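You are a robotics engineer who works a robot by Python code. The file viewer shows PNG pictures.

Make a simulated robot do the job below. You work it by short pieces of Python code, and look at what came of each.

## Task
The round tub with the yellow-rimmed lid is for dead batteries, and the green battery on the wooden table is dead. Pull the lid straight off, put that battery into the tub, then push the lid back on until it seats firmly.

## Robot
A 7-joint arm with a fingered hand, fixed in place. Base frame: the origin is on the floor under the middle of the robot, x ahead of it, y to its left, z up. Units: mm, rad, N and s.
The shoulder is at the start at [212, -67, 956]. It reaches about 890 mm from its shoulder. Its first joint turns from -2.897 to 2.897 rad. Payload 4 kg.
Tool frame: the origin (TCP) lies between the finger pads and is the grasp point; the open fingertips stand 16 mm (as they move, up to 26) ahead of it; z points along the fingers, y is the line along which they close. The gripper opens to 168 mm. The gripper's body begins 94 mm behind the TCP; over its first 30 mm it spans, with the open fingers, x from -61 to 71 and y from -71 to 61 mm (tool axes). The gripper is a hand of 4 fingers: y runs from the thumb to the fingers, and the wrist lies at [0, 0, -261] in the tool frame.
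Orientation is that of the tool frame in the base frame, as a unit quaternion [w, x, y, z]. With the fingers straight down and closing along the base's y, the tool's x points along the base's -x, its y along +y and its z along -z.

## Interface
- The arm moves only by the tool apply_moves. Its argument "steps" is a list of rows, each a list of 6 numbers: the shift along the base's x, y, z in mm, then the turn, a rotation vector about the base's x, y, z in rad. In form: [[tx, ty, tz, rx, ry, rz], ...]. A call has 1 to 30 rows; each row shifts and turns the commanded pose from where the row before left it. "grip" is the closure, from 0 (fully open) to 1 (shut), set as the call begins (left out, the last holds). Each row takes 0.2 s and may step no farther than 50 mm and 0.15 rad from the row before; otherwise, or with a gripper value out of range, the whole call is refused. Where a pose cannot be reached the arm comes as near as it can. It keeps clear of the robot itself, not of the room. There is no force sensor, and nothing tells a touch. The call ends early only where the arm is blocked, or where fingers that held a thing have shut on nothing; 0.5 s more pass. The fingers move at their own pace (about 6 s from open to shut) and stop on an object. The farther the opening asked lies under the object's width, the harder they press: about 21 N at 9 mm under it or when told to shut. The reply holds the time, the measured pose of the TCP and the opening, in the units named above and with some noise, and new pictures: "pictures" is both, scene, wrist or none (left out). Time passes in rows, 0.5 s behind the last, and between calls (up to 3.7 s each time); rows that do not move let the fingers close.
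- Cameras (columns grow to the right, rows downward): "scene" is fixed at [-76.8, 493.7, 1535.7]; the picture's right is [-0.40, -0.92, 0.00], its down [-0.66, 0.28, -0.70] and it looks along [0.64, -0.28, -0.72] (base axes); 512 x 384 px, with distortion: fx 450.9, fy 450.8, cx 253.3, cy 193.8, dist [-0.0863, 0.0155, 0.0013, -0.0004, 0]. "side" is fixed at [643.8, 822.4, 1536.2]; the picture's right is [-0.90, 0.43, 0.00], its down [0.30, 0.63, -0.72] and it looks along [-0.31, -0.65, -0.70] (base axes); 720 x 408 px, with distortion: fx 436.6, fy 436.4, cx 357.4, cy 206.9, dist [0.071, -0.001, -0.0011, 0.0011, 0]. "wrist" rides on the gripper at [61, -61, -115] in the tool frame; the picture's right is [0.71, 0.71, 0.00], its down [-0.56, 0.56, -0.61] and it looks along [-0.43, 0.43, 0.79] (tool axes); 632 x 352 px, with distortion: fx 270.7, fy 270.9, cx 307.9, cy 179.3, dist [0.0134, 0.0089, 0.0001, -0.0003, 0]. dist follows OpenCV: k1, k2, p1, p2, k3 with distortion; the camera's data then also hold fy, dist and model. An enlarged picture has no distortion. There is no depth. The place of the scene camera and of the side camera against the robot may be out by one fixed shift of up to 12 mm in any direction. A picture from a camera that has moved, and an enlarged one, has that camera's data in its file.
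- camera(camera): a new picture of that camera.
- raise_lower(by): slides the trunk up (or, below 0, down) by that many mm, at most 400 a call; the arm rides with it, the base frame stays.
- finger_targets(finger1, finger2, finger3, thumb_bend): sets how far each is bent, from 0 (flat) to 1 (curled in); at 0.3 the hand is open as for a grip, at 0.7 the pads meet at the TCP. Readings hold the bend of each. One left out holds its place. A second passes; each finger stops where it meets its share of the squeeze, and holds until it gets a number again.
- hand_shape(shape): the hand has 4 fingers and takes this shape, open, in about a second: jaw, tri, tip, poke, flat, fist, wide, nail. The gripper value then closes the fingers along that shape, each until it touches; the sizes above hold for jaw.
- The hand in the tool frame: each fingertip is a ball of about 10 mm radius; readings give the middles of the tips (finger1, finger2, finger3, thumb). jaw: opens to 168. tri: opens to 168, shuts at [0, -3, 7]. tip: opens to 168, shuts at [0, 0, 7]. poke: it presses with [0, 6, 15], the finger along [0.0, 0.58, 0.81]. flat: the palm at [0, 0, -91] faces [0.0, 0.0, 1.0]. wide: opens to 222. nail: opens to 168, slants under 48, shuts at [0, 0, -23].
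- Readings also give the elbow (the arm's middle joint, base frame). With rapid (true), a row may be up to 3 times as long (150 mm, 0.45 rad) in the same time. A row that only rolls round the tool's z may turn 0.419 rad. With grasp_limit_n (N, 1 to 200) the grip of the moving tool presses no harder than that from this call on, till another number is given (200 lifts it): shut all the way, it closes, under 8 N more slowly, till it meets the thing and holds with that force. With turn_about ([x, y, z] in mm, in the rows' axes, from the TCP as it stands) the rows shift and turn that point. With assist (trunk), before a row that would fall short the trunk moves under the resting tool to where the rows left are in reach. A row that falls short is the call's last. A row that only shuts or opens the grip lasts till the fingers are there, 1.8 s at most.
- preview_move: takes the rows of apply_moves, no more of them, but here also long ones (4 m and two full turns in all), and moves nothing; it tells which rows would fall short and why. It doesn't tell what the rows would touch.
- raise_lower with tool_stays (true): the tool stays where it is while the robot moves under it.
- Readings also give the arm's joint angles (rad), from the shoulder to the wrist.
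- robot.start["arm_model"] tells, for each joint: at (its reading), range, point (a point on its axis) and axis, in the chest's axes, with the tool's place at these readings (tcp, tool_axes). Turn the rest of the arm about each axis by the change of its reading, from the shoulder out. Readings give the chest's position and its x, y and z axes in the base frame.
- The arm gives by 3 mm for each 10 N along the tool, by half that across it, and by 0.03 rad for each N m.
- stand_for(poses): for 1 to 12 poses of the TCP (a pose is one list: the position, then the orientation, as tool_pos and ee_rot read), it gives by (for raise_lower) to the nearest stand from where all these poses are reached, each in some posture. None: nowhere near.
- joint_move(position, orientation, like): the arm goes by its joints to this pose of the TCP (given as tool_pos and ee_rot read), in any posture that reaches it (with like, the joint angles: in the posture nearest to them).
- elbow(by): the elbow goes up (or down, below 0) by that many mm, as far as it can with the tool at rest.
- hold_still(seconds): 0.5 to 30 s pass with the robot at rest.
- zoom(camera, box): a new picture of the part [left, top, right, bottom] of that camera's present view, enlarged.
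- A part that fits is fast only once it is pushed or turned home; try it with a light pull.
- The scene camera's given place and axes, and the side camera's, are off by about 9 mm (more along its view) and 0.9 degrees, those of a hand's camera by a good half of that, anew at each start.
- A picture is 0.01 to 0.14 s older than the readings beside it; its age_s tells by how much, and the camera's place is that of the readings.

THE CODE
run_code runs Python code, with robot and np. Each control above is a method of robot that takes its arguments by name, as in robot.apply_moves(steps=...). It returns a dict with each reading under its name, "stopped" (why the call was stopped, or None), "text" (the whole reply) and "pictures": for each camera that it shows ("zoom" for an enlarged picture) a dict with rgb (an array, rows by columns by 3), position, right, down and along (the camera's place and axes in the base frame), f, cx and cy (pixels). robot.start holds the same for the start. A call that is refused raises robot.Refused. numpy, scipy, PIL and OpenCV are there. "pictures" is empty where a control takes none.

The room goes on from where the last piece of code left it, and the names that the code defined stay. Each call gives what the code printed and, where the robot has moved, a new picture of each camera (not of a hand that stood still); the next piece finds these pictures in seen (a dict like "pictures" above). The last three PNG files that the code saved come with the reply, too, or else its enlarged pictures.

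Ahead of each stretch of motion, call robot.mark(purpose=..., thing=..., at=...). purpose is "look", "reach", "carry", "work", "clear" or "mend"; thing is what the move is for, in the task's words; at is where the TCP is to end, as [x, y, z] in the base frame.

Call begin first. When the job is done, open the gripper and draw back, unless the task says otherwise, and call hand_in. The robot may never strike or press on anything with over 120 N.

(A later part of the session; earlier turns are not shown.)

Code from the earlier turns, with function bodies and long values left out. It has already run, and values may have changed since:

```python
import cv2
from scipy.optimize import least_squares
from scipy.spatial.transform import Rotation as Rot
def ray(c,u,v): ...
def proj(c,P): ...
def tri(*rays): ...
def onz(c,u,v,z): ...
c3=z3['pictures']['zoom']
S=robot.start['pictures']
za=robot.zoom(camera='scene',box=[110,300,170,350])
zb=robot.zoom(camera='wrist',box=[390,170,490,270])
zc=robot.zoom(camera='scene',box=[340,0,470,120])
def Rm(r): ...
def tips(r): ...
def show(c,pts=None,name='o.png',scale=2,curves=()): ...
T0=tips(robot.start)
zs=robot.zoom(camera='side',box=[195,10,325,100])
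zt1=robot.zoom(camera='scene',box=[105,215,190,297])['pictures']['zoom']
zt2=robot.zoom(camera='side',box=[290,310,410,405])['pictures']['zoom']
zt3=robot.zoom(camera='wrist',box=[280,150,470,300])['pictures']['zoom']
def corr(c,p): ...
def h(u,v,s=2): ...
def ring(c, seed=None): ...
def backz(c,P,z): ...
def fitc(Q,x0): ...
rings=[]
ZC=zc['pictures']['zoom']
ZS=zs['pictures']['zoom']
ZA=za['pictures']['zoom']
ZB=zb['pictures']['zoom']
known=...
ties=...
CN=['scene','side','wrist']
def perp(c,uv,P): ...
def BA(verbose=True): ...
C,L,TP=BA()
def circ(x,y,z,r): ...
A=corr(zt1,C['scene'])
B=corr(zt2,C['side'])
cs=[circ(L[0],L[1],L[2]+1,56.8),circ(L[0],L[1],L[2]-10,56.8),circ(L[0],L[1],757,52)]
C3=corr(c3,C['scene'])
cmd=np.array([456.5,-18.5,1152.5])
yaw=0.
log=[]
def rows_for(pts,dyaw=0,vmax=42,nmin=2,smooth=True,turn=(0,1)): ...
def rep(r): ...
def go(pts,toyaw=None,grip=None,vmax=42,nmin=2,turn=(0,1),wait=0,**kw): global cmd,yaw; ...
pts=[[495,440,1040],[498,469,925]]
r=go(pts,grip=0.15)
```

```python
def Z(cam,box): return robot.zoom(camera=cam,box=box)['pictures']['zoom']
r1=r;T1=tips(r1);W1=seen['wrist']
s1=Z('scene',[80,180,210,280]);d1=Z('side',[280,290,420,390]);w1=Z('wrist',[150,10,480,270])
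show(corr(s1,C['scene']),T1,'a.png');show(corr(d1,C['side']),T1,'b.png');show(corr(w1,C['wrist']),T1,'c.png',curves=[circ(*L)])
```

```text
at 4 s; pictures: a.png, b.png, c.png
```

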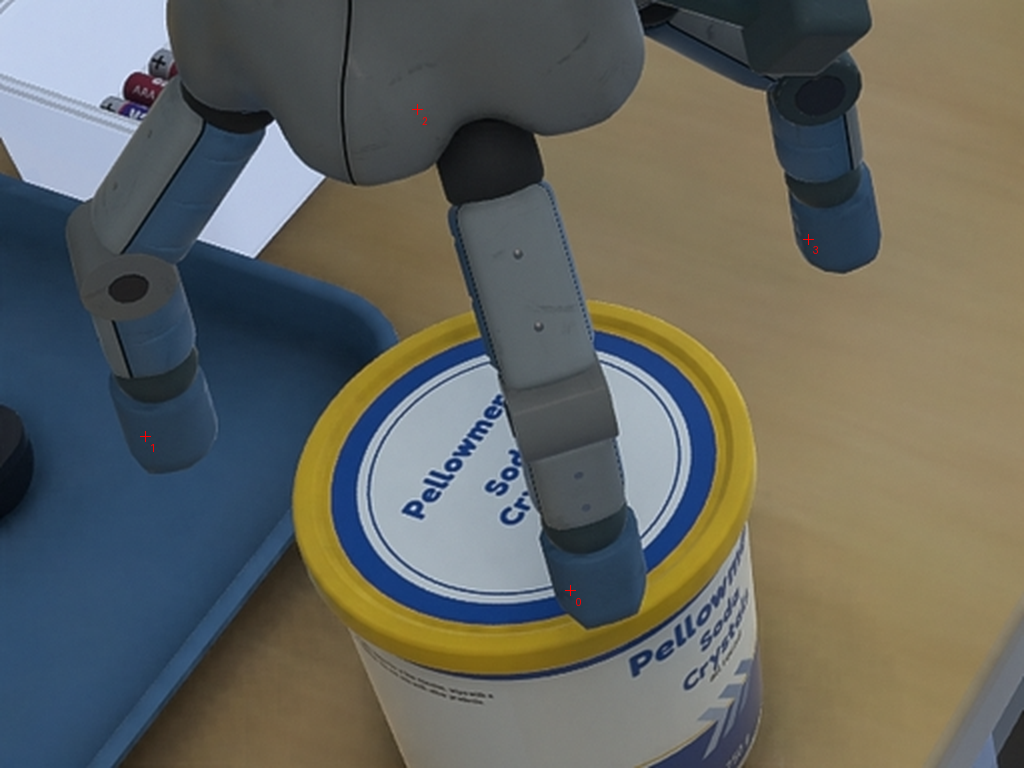

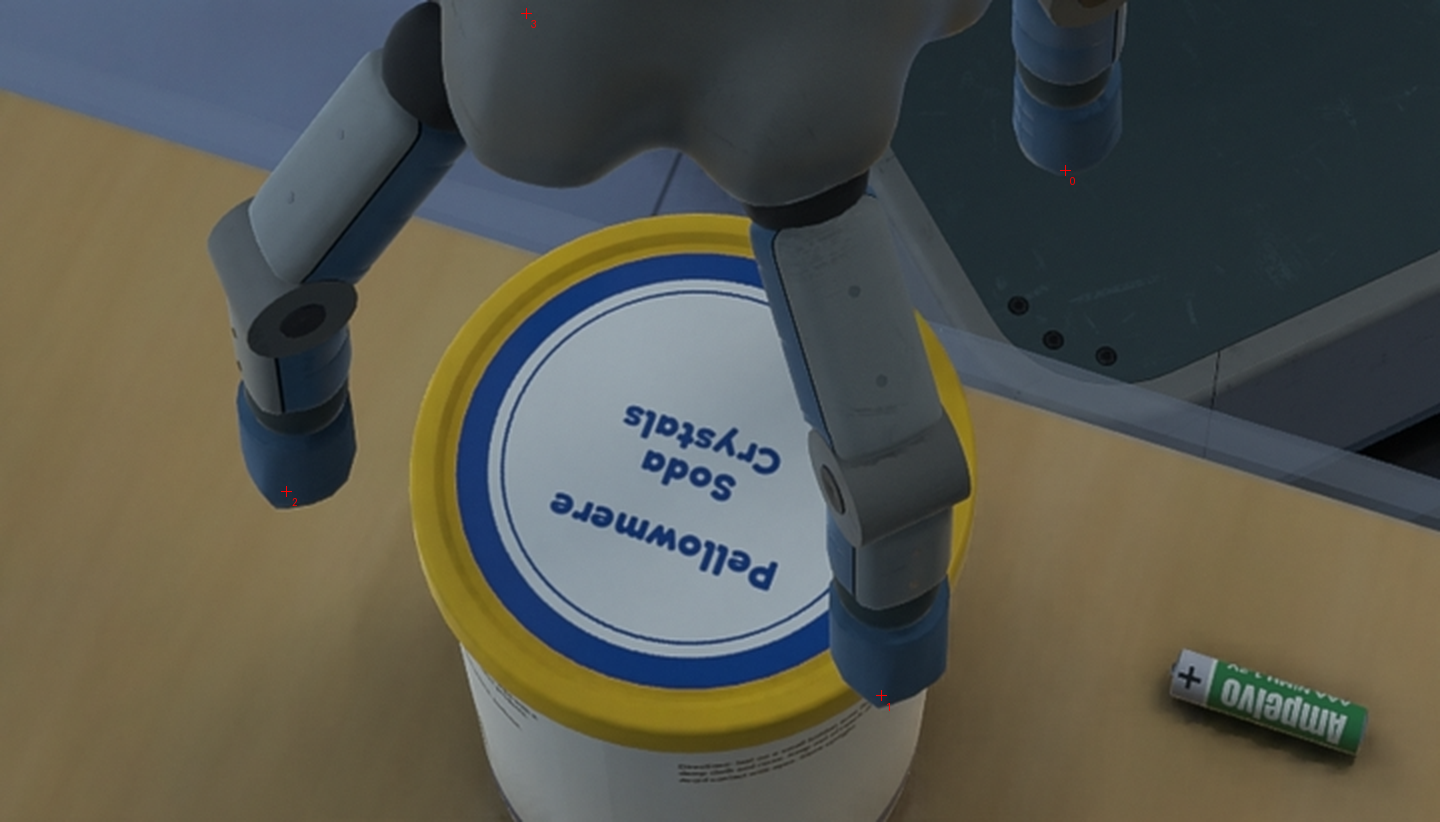

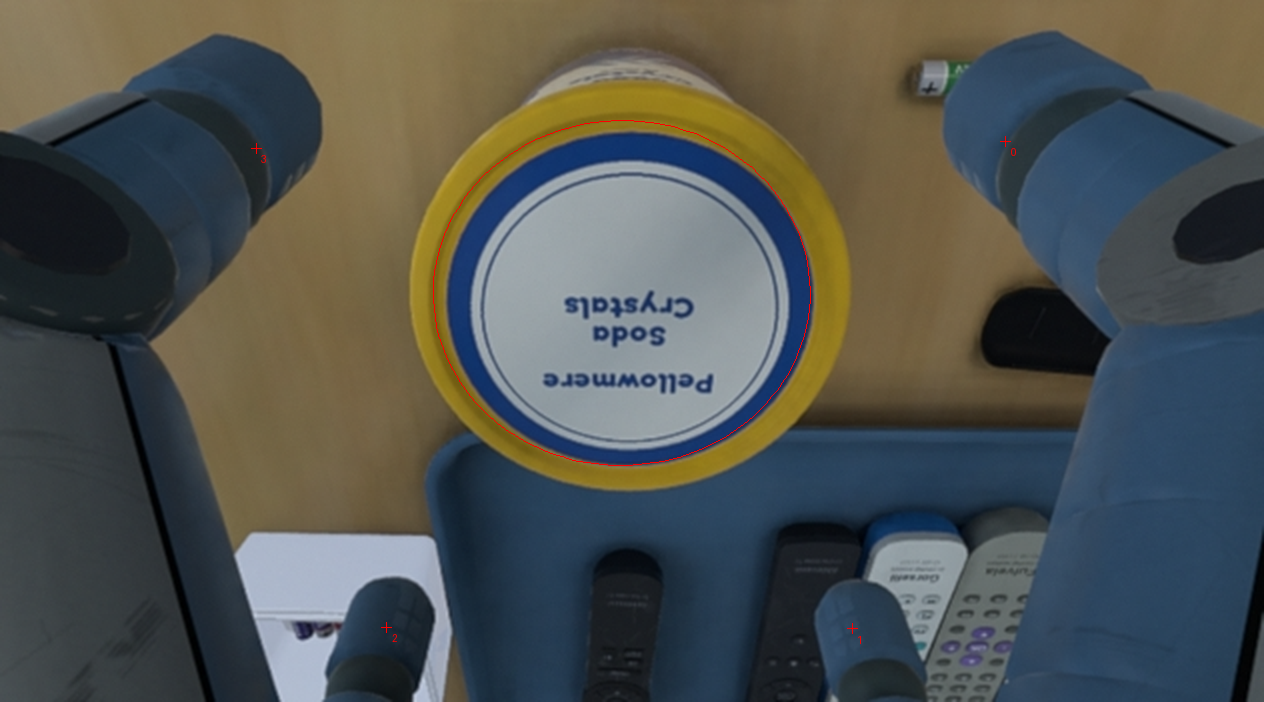

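```python
known+=[('scene',s1,h(597,585),T1[0],1),('scene',s1,h(167,432),T1[1],1),('scene',s1,h(838,230),T1[3],1),
('side',d1,h(1068,124),T1[0],1),('side',d1,h(887,652),T1[1],1),('side',d1,h(296,457),T1[2],1),
('wrist',w1,h(860,622),T1[1],1),('wrist',w1,h(391,619),T1[2],1),('wrist',w1,h(1022,120),T1[0],2),('wrist',w1,h(243,123),T1[3],2)]
ties['e'].append(('wrist',w1,h(552,380),.4));ties['P'].append(('wrist',w1,h(705,383),.4));ties['s'].append(('wrist',w1,h(571,304),.4));ties['plus'].append(('wrist',w1,h(931,89),.5))
P=ring(w1);Q=backz(corr(w1,C['wrist']),P,L[2]);x,ok=fitc(Q,[498,469,47]);print(x,ok.sum(),len(ok));rings.append(('wrist',w1,P[ok][::6]))
C,L,TP=BA()
```

```text
[497.417 471.139  46.596] 690 691
cost 24.750580511467405
scene [ -9.487  -4.445 -10.669   0.006   0.006  -0.011]
side [-5.199 -3.881 -5.072  0.011  0.007  0.008]
wrist [-2.868  0.799  2.504  0.002 -0.008 -0.006]
ring [501.637 473.727 860.404  48.188] [0.468 0.394 0.646 0.12 ]
e [529.449 470.877 860.52 ] [0.583 0.478 0.83 ]
P [499.839 502.373 860.041] [0.546 0.496 0.829]
s [508.636 459.079 860.13 ] [0.564 0.469 0.84 ]
plus [402.803 519.35  761.743] [0.671 0.621 1.229]
corner [693.527 146.525 749.29 ] [1.961 1.599 2.468]
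pb [832.269 439.637 755.441] [3.408 2.41  3.512]
scene [ 0.102 -0.395  0.626]
scene [-1.411 -2.164  0.427]
side [ 1.235 -0.85   0.903]
side [ 0.166 -0.557  0.966]
side [-1.391  0.106  0.122]
side [-0.095 -0.007  0.062]
wrist [-1.631 -0.505 -1.474]
wrist [-1.519 -0.048 -1.964]
scene [0.808 0.44  0.607]
scene [ 0.324 -0.664  0.246]
scene [ 0.388  2.958 -0.199]
side [ 1.254  0.85  -0.948]
side [-0.199 -0.868  0.422]
side [-0.747 -0.812  0.538]
wrist [ 0.443 -0.368 -0.224]
wrist [ 0.055 -0.17  -0.023]
wrist [ 1.115  0.049 -0.192]
wrist [-0.513  2.6   -0.715]
at 4 s; pictures: none, as the robot has not moved
```

```python
def ntips(r):
    a=r['finger_gap']/2+10;return np.array(r['tool_pos'])+np.array([[a,0,6.8],[0,a,6.8],[-a,0,6.8],[0,-a,6.8]])@Rm(r).T
N1=ntips(r1)
kk=[]
for n,c,uv,P,s in known:
    if c is S['wrist']:continue
    for i in range(4):
        if np.allclose(P,T1[i]):P=N1[i];break
    kk.append((n,c,uv,P,s))
known=kk;C,L,TP=BA()
A=corr(zt1,C['scene']);B=corr(zt2,C['side']);Wc=corr(w1,C['wrist'])
cs=[circ(L[0],L[1],L[2]+.5,57.4),circ(L[0],L[1],L[2]-8,57.4),circ(L[0],L[1],752,48)]
show(A,None,'a.png',curves=cs);show(B,None,'b.png',curves=cs);show(Wc,None,'c.png',curves=cs)
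```

```text
cost 18.582110327142647
scene [ -8.219  -5.266 -10.33    0.005   0.004  -0.011]
side [-5.336 -3.543 -4.586  0.011  0.007  0.008]
wrist [-2.982  0.896  2.179  0.002 -0.008 -0.006]
ring [501.571 473.548 860.731  48.165] [0.481 0.409 0.675 0.12 ]
e [529.371 470.707 860.844] [0.594 0.493 0.853]
P [499.773 502.182 860.386] [0.558 0.508 0.852]
s [508.567 458.908 860.452] [0.575 0.483 0.863]
plus [402.741 519.141 762.193] [0.682 0.63  1.248]
corner [693.399 146.546 749.427] [1.967 1.612 2.476]
pb [832.432 439.783 755.372] [3.415 2.425 3.528]
scene [ 0.118 -0.353  0.587]
scene [-1.314 -1.995  0.37 ]
side [ 1.09  -0.753  0.805]
side [ 0.059 -0.508  0.927]
side [-1.473  0.124  0.105]
side [-0.223  0.055 -0.021]
scene [1.137 0.177 0.879]
scene [ 0.117 -0.481  0.07 ]
scene [-0.096  1.809 -0.423]
side [ 1.478  0.351 -0.752]
side [-0.207 -0.687  0.346]
side [-0.888  0.133  0.023]
wrist [ 0.306 -0.461 -0.403]
wrist [-0.685  0.393 -0.608]
wrist [ 1.367 -0.166 -0.353]
wrist [-1.079  1.4   -0.794]
at 4 s; pictures: a.png, b.png, c.png
```

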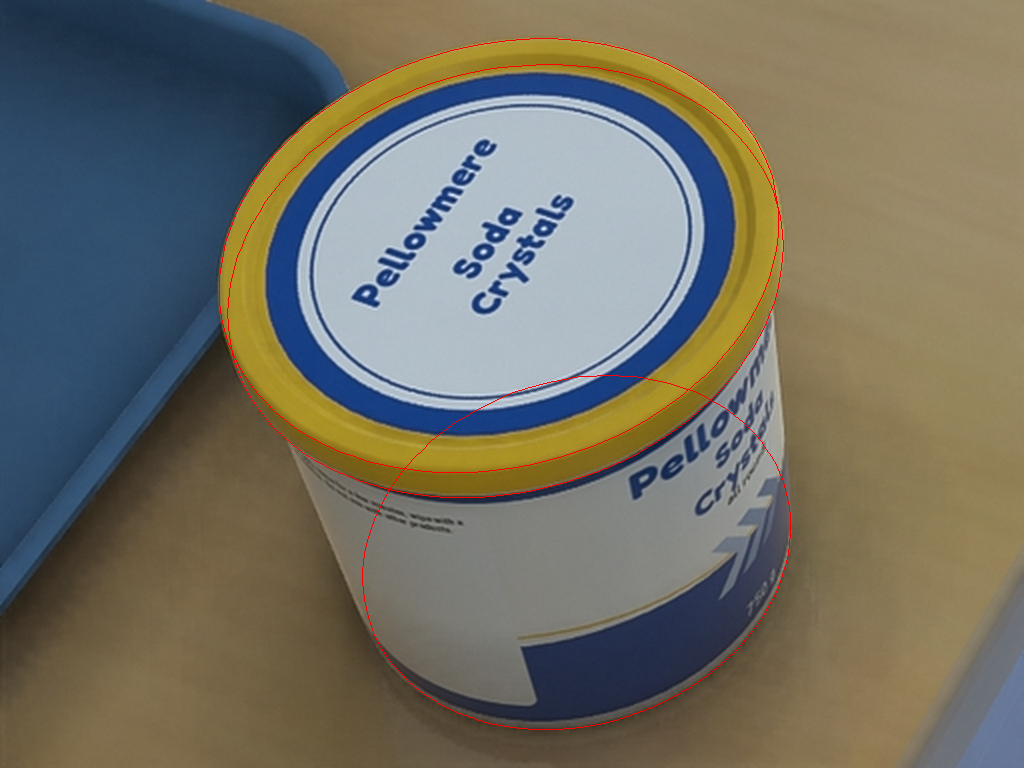

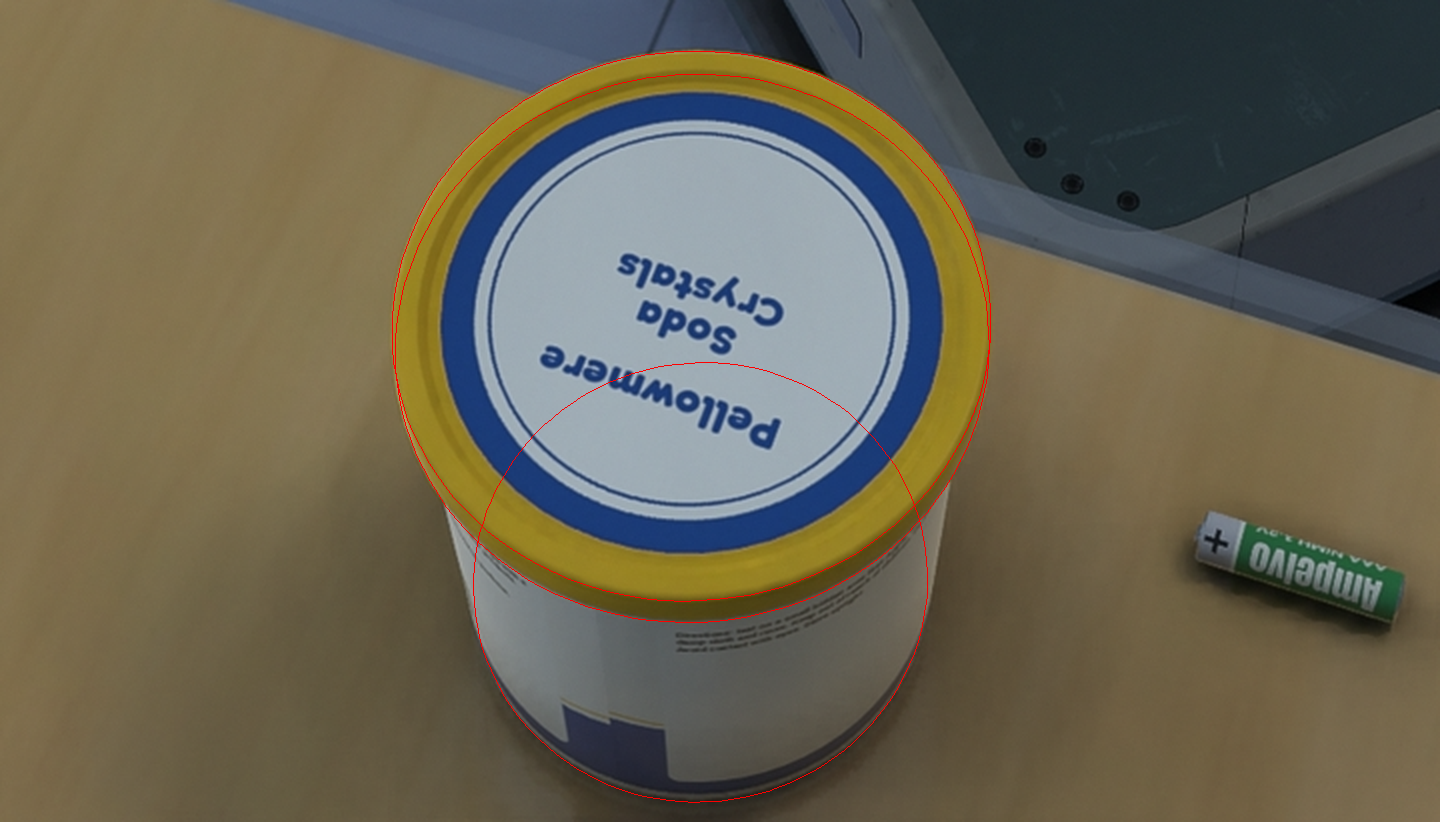

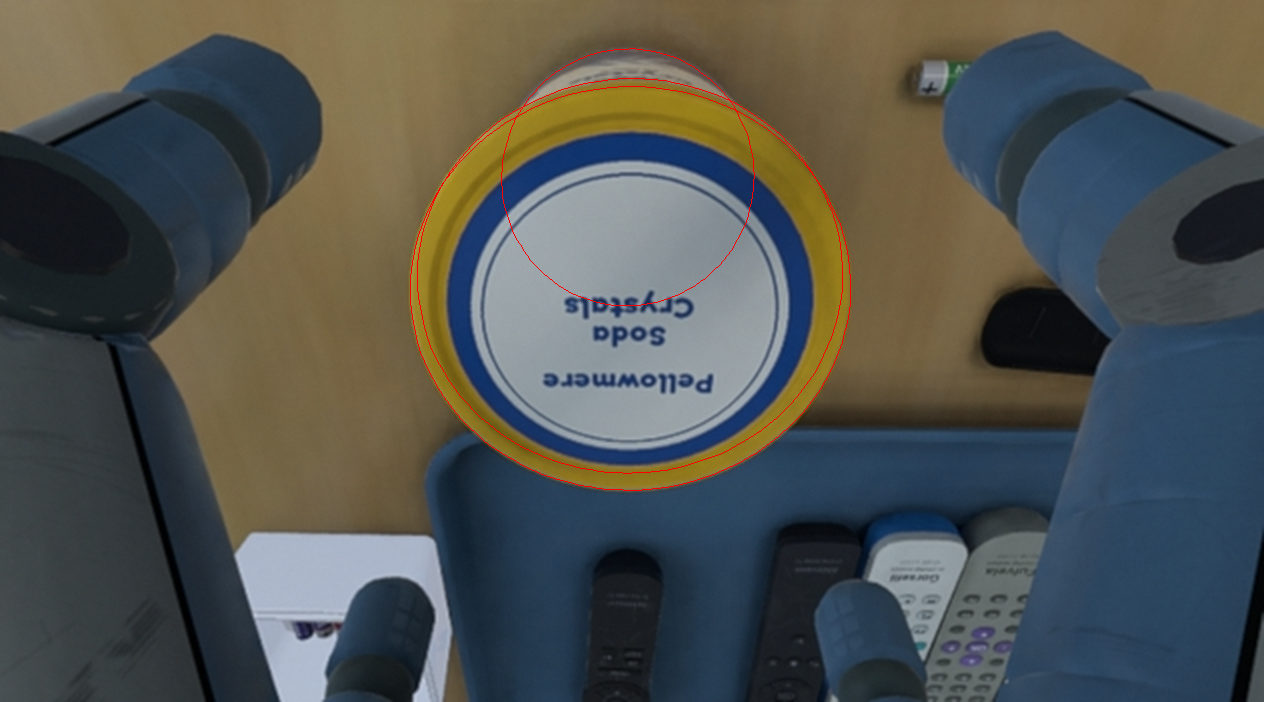

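```python
robot.mark(purpose='reach',thing='the yellow-rimmed lid',at=[501.5,473.5,866])
r=go([[501.5,473.5,895],[501.5,473.5,866]],grip=0.23,vmax=20)
r2=r;N2=ntips(r2)
s2=Z('scene',[90,200,200,290]);d2=Z('side',[280,300,420,400]);w2=Z('wrist',[110,30,520,300])
cs=[circ(L[0],L[1],L[2]+.5,57.4),circ(L[0],L[1],L[2]-8,57.4),circ(*L)]
show(corr(s2,C['scene']),N2,'a.png');show(corr(d2,C['side']),N2,'b.png');show(corr(w2,C['wrist']),N2,'c.png',curves=cs)
```

```text
{'stopped': None, 'time_s': 5.4, 'tool_pos': [501.1, 473.4, 864.8], 'ee_rot': [-0.001, -0.001, 1.0, -0.002], 'finger_gap': 128.0, 'bend': [0.39, 0.39, 0.39, 0.4], 'fingertips': [[74.0, 0.2, 6.8], [0.5, 74.0, 7.2], [-73.9, 0.1, 7.3], [0.3, -73.4, 6.2]], 'joint angles': [-0.428, -0.522, 0.824, 1.084, 0.0, 1.234, -0.623]} cmd [501.5 473.5 866. ]
at 5 s; pictures: scene, wrist, side, a.png, b.png, c.png
```

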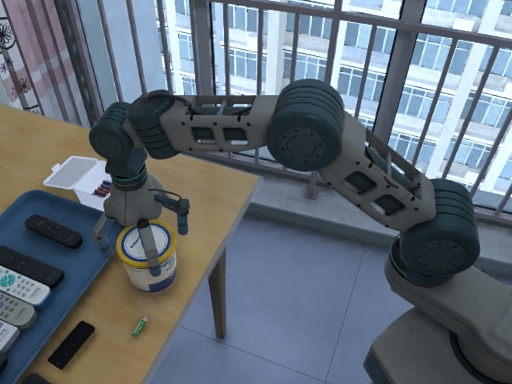

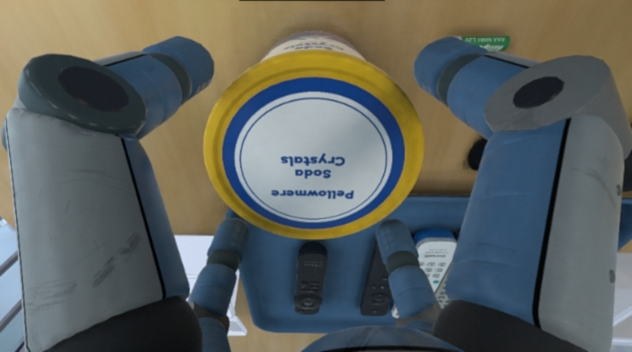

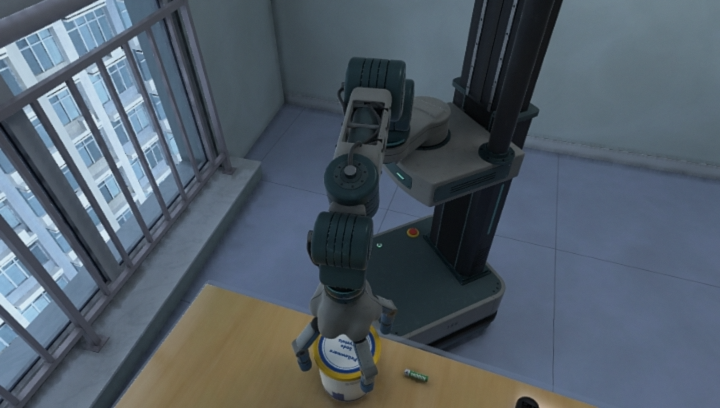

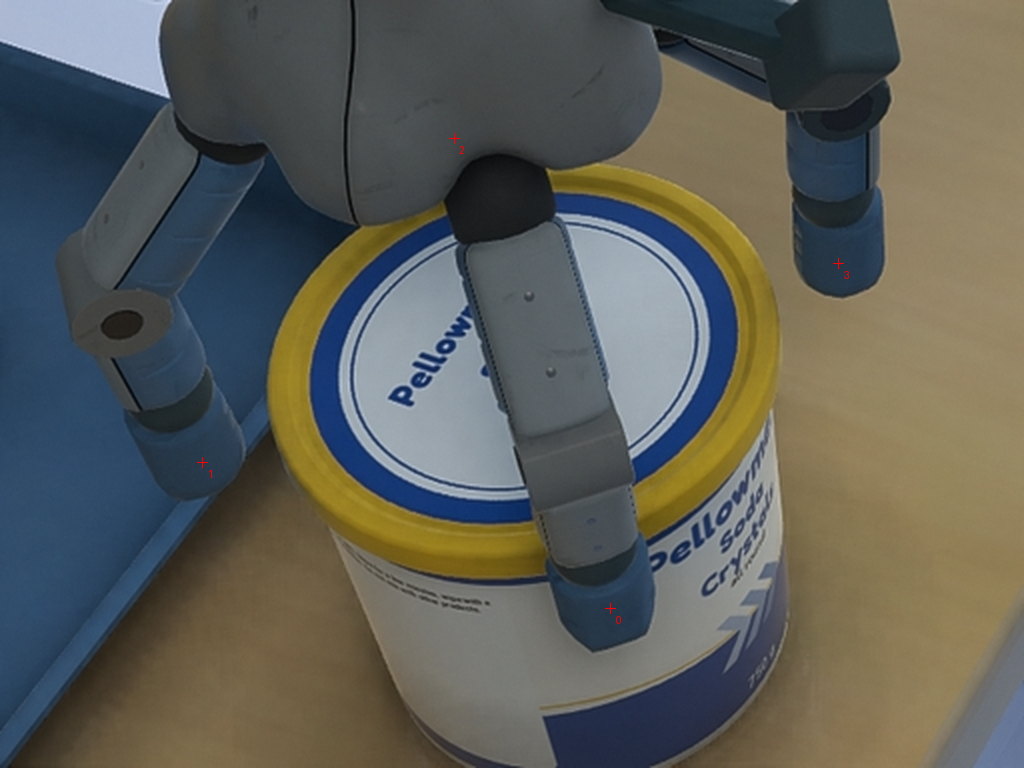

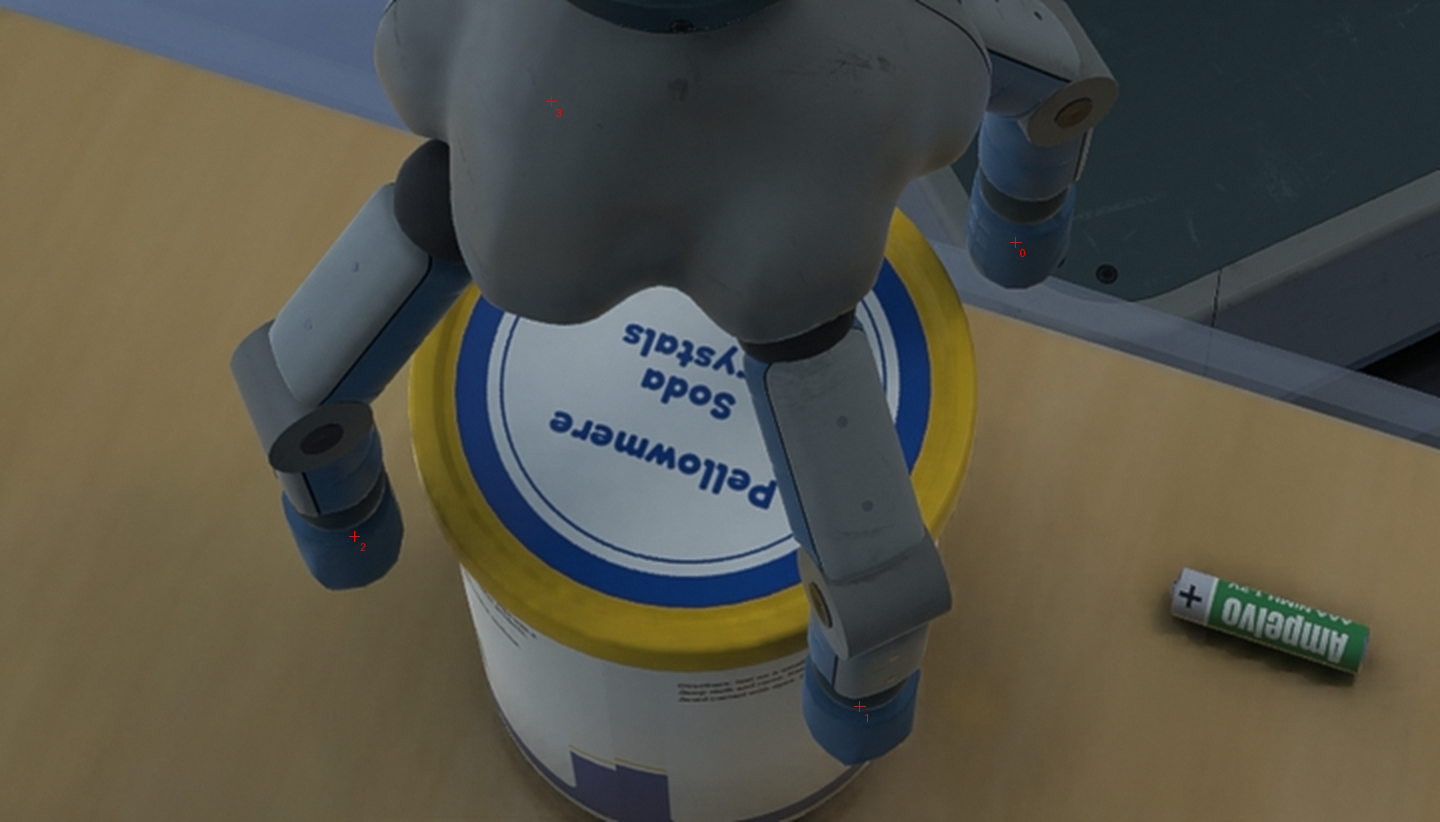

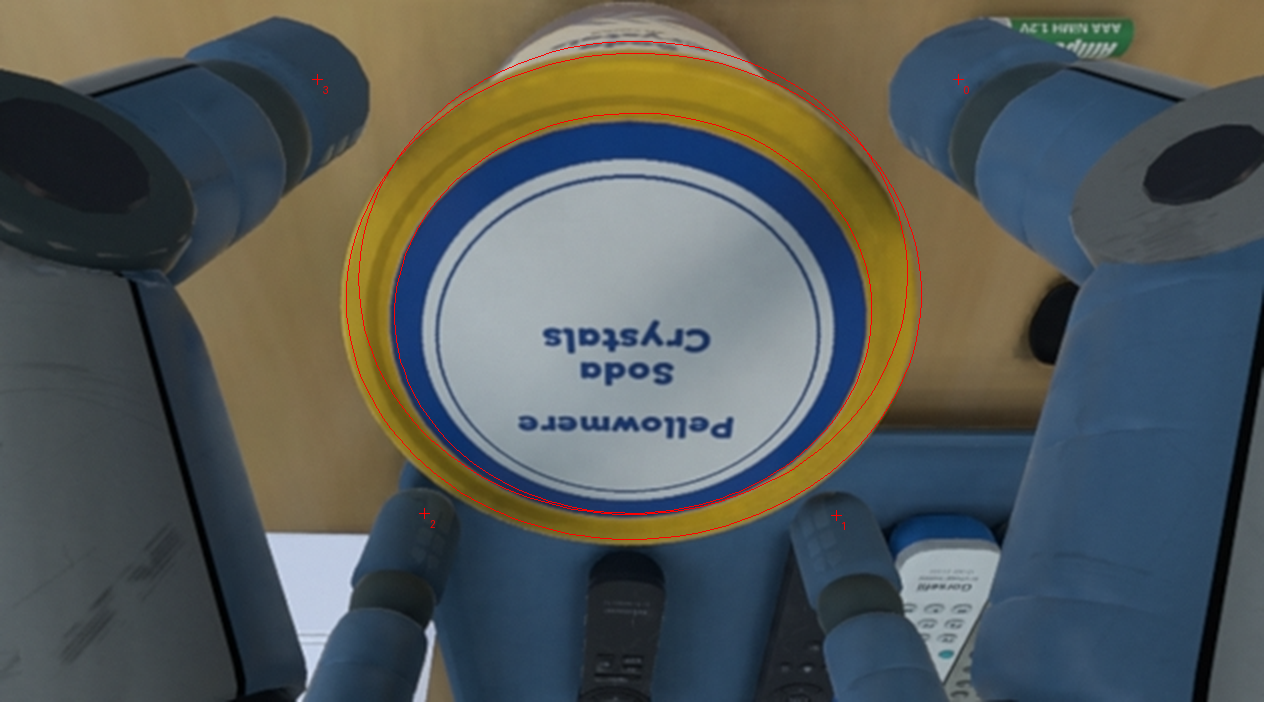

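```python
def lidpose(c,n,R=None,x0=None,tilt=False):
    cc=corr(c,C[n]);P=ring(c);R=R or L[3]
    x0=list(x0 if x0 is not None else L[:3])
    def f(x):
        Q=backz(cc,P,x[2]);return np.linalg.norm(Q[:,:2]-x[:2],axis=1)-R
    r=least_squares(f,x0,loss='cauchy',f_scale=.3);return r.x,np.median(np.abs(r.fun))
print(lidpose(w2,'wrist'),lidpose(w1,'wrist'),w2['position'],seen['wrist']['position'])
P=ring(w2);Q=backz(corr(w2,C['wrist']),P,L[2]);x,ok=fitc(Q,[498,469,47]);print(x,ok.sum(),len(ok));rings.append(('wrist',w2,P[ok][::6]))
ties['e'].append(('wrist',w2,h(529,425),.4));ties['P'].append(('wrist',w2,h(722,427),.4));ties['s'].append(('wrist',w2,h(552,336),.4))
C,L,TP=BA(False)
print(lidpose(w2,'wrist'),lidpose(w1,'wrist'))
# knuckle position
print(tri(ray(corr(s2,C['scene']),*h(529,297)),ray(corr(d2,C['side']),*h(1038,16))))
for cc,uv,ax,val in ((corr(s2,C['scene']),h(122,324),0,501.1-11),(corr(d2,C['side']),h(321,438),1,473.4+11)):
    o,d=ray(cc,*uv);print(o+d*(val-o[ax])/d[ax]-np.array(r2['tool_pos']))
```

```text
(array([503.015, 473.642, 861.334]), np.float64(0.037598989076254696)) (array([501.695, 473.652, 860.53 ]), np.float64(0.034102154953650654)) [440.7 413.4 981.7] [440.7 413.4 981.7]
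[503.312 473.95   48.409] 853 858
cost 43.3175299105125
scene [-7.771 -1.411 -8.178  0.011  0.003 -0.012]
side [-0.848 -3.269 -2.821  0.011  0.001  0.01 ]
wrist [-2.074 -1.265  2.713 -0.008 -0.011 -0.016]
ring [502.026 473.345 861.371  48.032] [0.467 0.408 0.63  0.111]
e [529.571 470.688 861.853] [0.567 0.474 0.768]
P [500.072 501.762 860.641] [0.531 0.496 0.774]
s [508.904 458.77  861.185] [0.548 0.463 0.786]
plus [404.154 518.266 762.104] [0.639 0.614 1.193]
corner [695.225 147.66  752.749] [1.906 1.59  2.388]
pb [832.063 440.413 760.705] [3.373 2.413 3.359]
(array([502.524, 473.398, 861.241]), np.float64(0.1364403432638177)) (array([501.941, 473.518, 860.719]), np.float64(0.10195319406246739))
(array([432.812, 477.151, 954.991]), [4.35306700528466, 4.3530670052846645])
[-11.     78.398  57.094]
[79.207 11.    55.283]
at 5 s; pictures: none, as the robot has not moved
```

```python
r=go([[502.5,473.6,867]],grip=0.39,nmin=2,wait=4)
r3=r;w3=Z('wrist',[110,30,520,300]);print(lidpose(w3,'wrist'))
```

```text
{'stopped': None, 'time_s': 7.7, 'tool_pos': [503.4, 474.4, 865.7], 'ee_rot': [-0.001, -0.001, 1.0, -0.001], 'finger_gap': 112.4, 'bend': [0.43, 0.43, 0.44, 0.44], 'fingertips': [[66.5, -0.5, 6.7], [-0.3, 65.8, 6.4], [-63.9, -0.3, 6.6], [0.5, -64.8, 6.3]], 'joint angles': [-0.426, -0.52, 0.824, 1.084, -0.002, 1.234, -0.625]} cmd [502.5 473.6 867. ]
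(array([503.018, 474.369, 861.657]), np.float64(0.14703043860022547))
at 8 s; pictures: scene, wrist, side, 024_zoom.png
```

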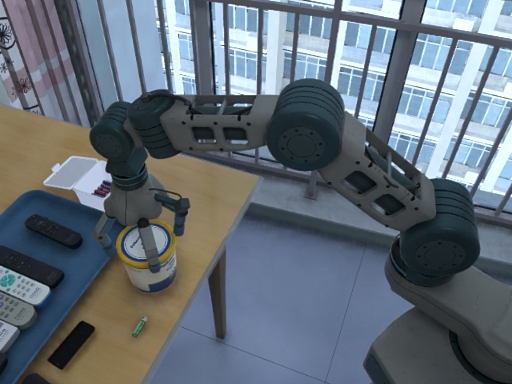

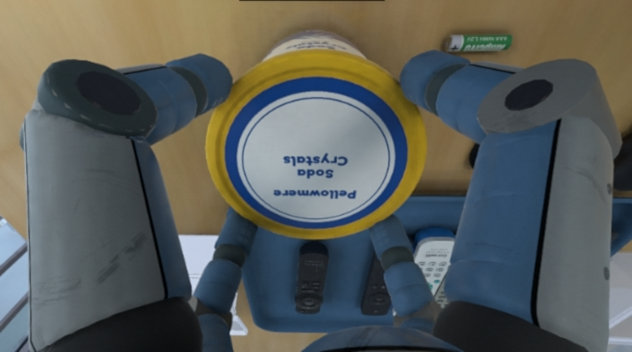

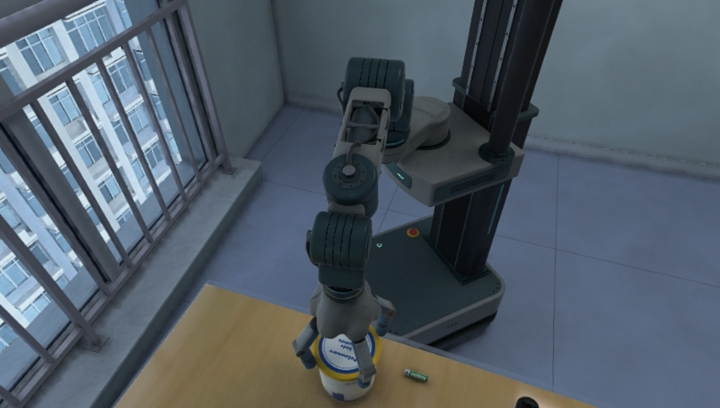

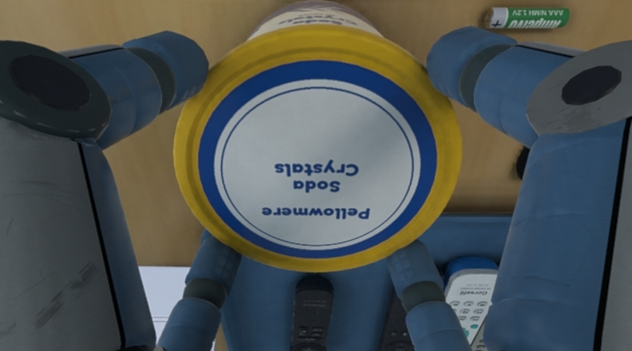

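```python
robot.mark(purpose='work',thing='the yellow-rimmed lid',at=[502.5,473.6,887])
r=go([[502.5,473.6,887]],vmax=4)
r4=r;w4=Z('wrist',[110,0,520,270]);print(lidpose(w4,'wrist',x0=[503,474,880]))
s4=Z('scene',[90,205,200,300]);d4=Z('side',[280,305,420,405])
```

```text
{'stopped': 'stopped in row 8: the held thing left the tool; the commanded pose is now the measured one', 'time_s': 9.5, 'tool_pos': [502.7, 473.5, 885.6], 'ee_rot': [-0.001, -0.001, 1.0, -0.001], 'finger_gap': 91.2, 'bend': [0.5, 0.49, 0.49, 0.47], 'fingertips': [[52.1, 0.5, 5.8], [-0.6, 53.0, 6.6], [-53.3, 0.0, 6.9], [0.0, -56.5, 6.7]], 'joint angles': [-0.436, -0.506, 0.798, 1.058, 0.0, 1.285, -0.628]} cmd [502.5 473.6 887. ]
(array([513.439, 453.058, 862.429]), np.float64(0.10527588702237267))
at 10 s; pictures: scene, wrist, side, 027_zoom.png, 028_zoom.png, 029_zoom.png
```

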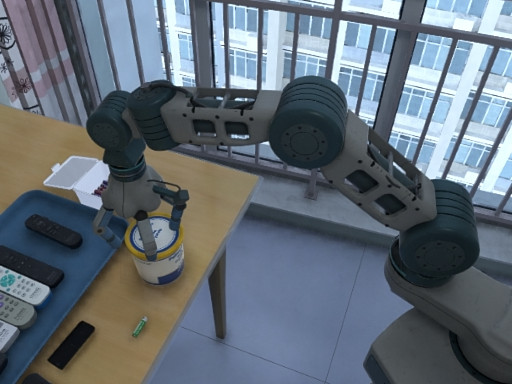

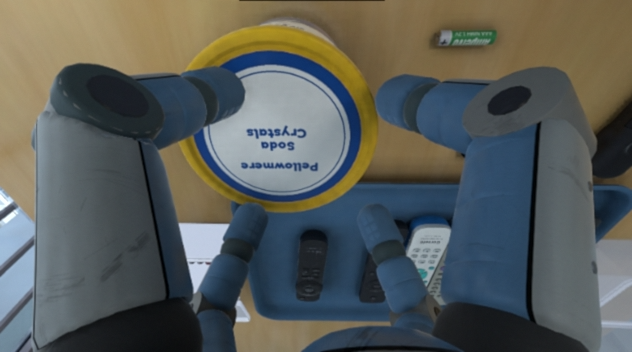

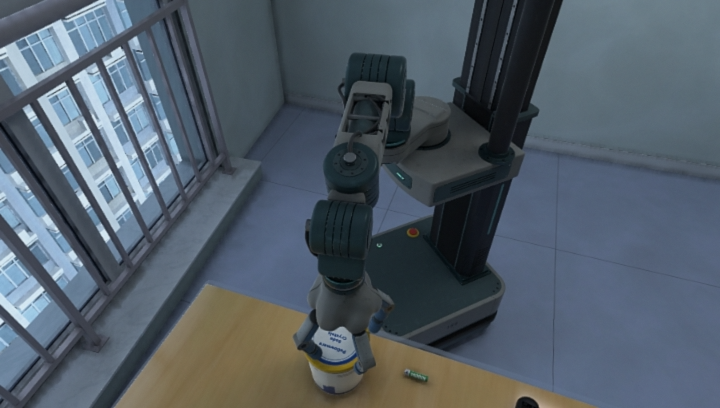

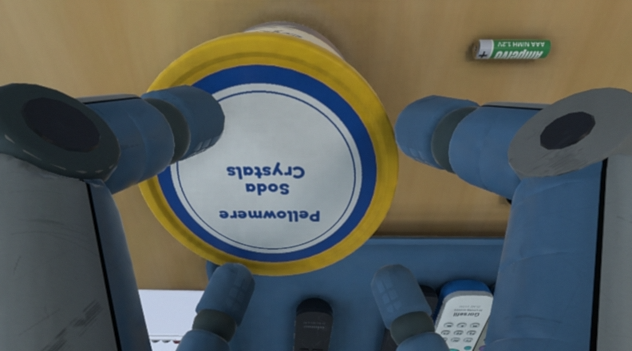

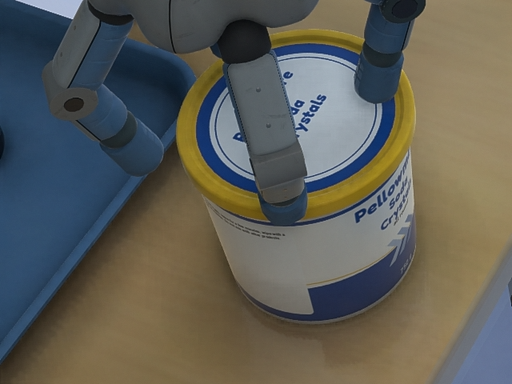

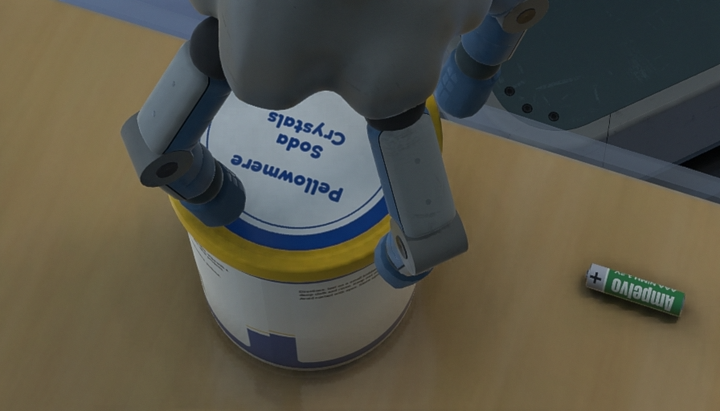

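```python
cmd=np.array(r4['tool_pos'])
print(r4['text'])
def ringz(c,n,z,x0):
    P=ring(c);Q=backz(corr(c,C[n]),P,z)
    r=least_squares(lambda x:np.linalg.norm(Q[:,:2]-x[:2],axis=1)-L[3],x0,loss='cauchy',f_scale=.3);return np.r_[r.x,z]
def lid2(cs,cd,x0,z=None):
    z=z or L[2]
    a=ringz(cs,'scene',z,x0);b=ringz(cd,'side',z,x0)
    oa=corr(cs,C['scene'])['position'];ob=corr(cd,C['side'])['position']
    return tri((oa,(a-oa)/np.linalg.norm(a-oa)),(ob,(b-ob)/np.linalg.norm(b-ob)))
print(lid2(zt1,zt2,[502,473]),lid2(s2,d2,[502,473]),lid2(s4,d4,[513,453]))
L2=lid2(s4,d4,[513,453])[0]
cs=[circ(L2[0],L2[1],L[2]+.5,57.4),circ(L2[0],L2[1],L[2]-8,57.4),circ(L2[0],L2[1],752.7,48)]
s5=Z('scene',[125,235,195,290]);d5=Z('side',[295,340,385,400]);w5=Z('wrist',[210,0,350,80])
show(corr(s5,C['scene']),None,'a.png',curves=cs);show(corr(d5,C['side']),None,'b.png',curves=cs);show(corr(w5,C['wrist']),None,'c.png')
```

```text
time_s: 9.5
tool_pos: [502.7, 473.5, 885.6]
ee_rot: [-0.001, -0.001, 1.0, -0.001]
finger_gap: 91.2
shape: jaw
bend: [0.5, 0.49, 0.49, 0.47]
fingertips: [[52.1, 0.5, 5.8], [-0.6, 53.0, 6.6], [-53.3, 0.0, 6.9], [0.0, -56.5, 6.7]]
joint angles: [-0.436, -0.506, 0.798, 1.058, 0.0, 1.285, -0.628]
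elbow: [335.4, 244.8, 1192.0]
joints allow a turn about the tool's z of: [3.84, -3.491]
trunk travel left (down, up): [-520.0, 70.0]
chest position: [0.5, 0.3, 1035.7]
chest axes: [[1.0, 0.0, 0.0001], [0.0, 1.0, -0.0003], [-0.0001, 0.0003, 1.0]]
stopped in row 8: the held thing left the tool; the commanded pose is now the measured one
(array([501.99 , 473.308, 861.323]), [0.020817164280493256, 0.020817164280477383]) (array([502.004, 473.32 , 861.411]), [0.01926657387343363, 0.019266573873438237]) (array([513.011, 453.826, 862.476]), [0.070690953997107, 0.07069095399719393])
at 10 s; pictures: a.png, b.png, c.png
```

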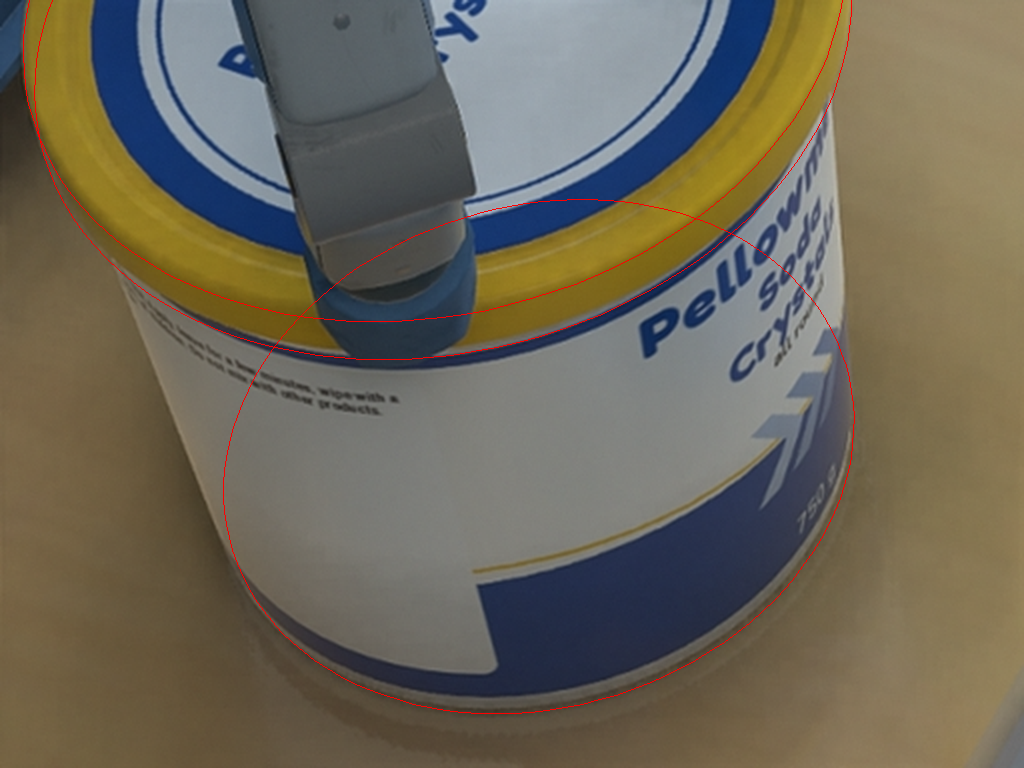

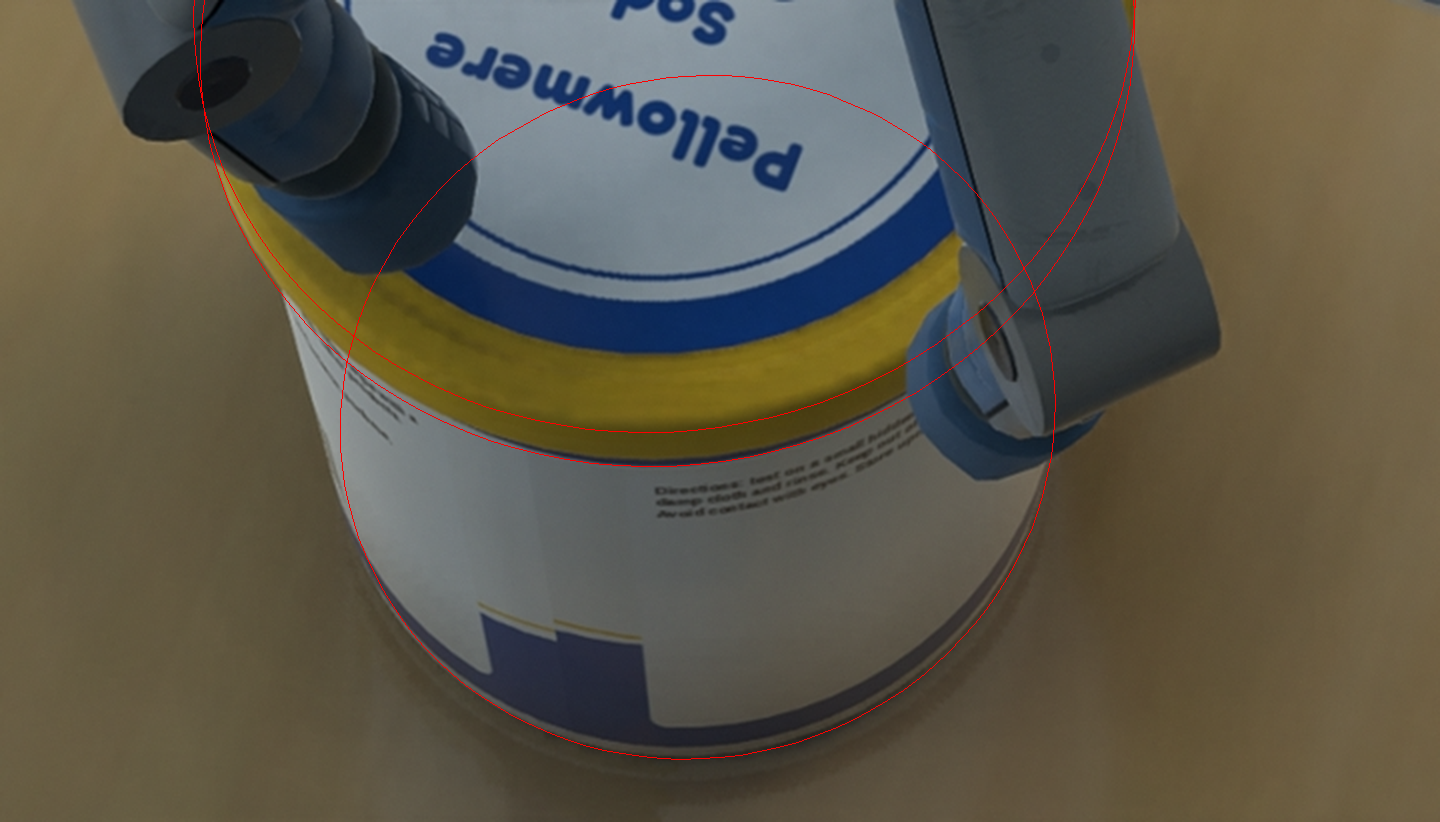

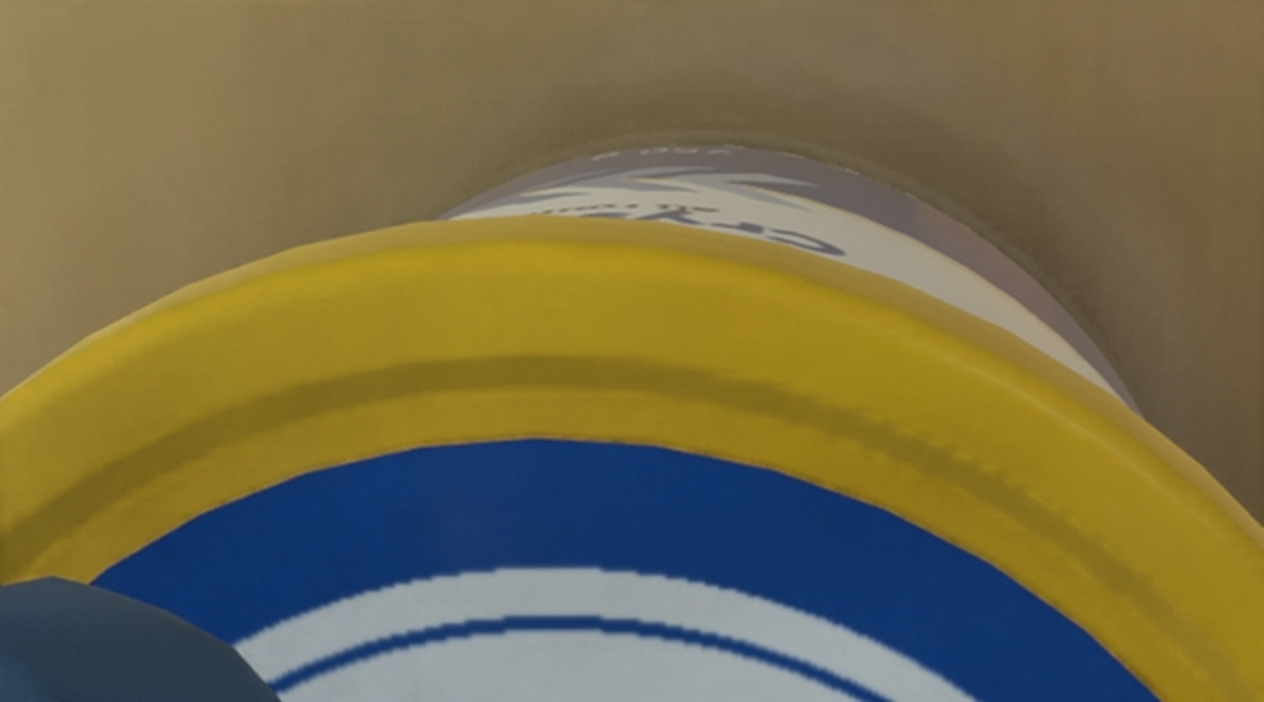

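```python
def ball(c,P,r=9.5):
    d=P-c['position'];d/=np.linalg.norm(d);a=np.cross(d,[0,0,1.]);a/=np.linalg.norm(a);b=np.cross(d,a)
    t=np.linspace(0,2*np.pi,60)[:,None];return P+r*(a*np.cos(t)+b*np.sin(t))
T4=tips(r4)
s6=Z('scene',[92,195,195,272]);d6=Z('side',[285,305,405,380]);w6=Z('wrist',[160,40,460,270])
for c,n,f in((s6,'scene','a.png'),(d6,'side','b.png'),(w6,'wrist','c.png')):
    cc=corr(c,C[n]);show(cc,T4,f,curves=[ball(cc,p) for p in T4])
import os;print(sorted(os.listdir('.')))
```

```text
['.link', '.mark', '.new', '.shown', 'a.png', 'b.png', 'c.png', 'now.json', 'pics', 'printed.txt']
at 10 s; pictures: a.png, b.png, c.png
```

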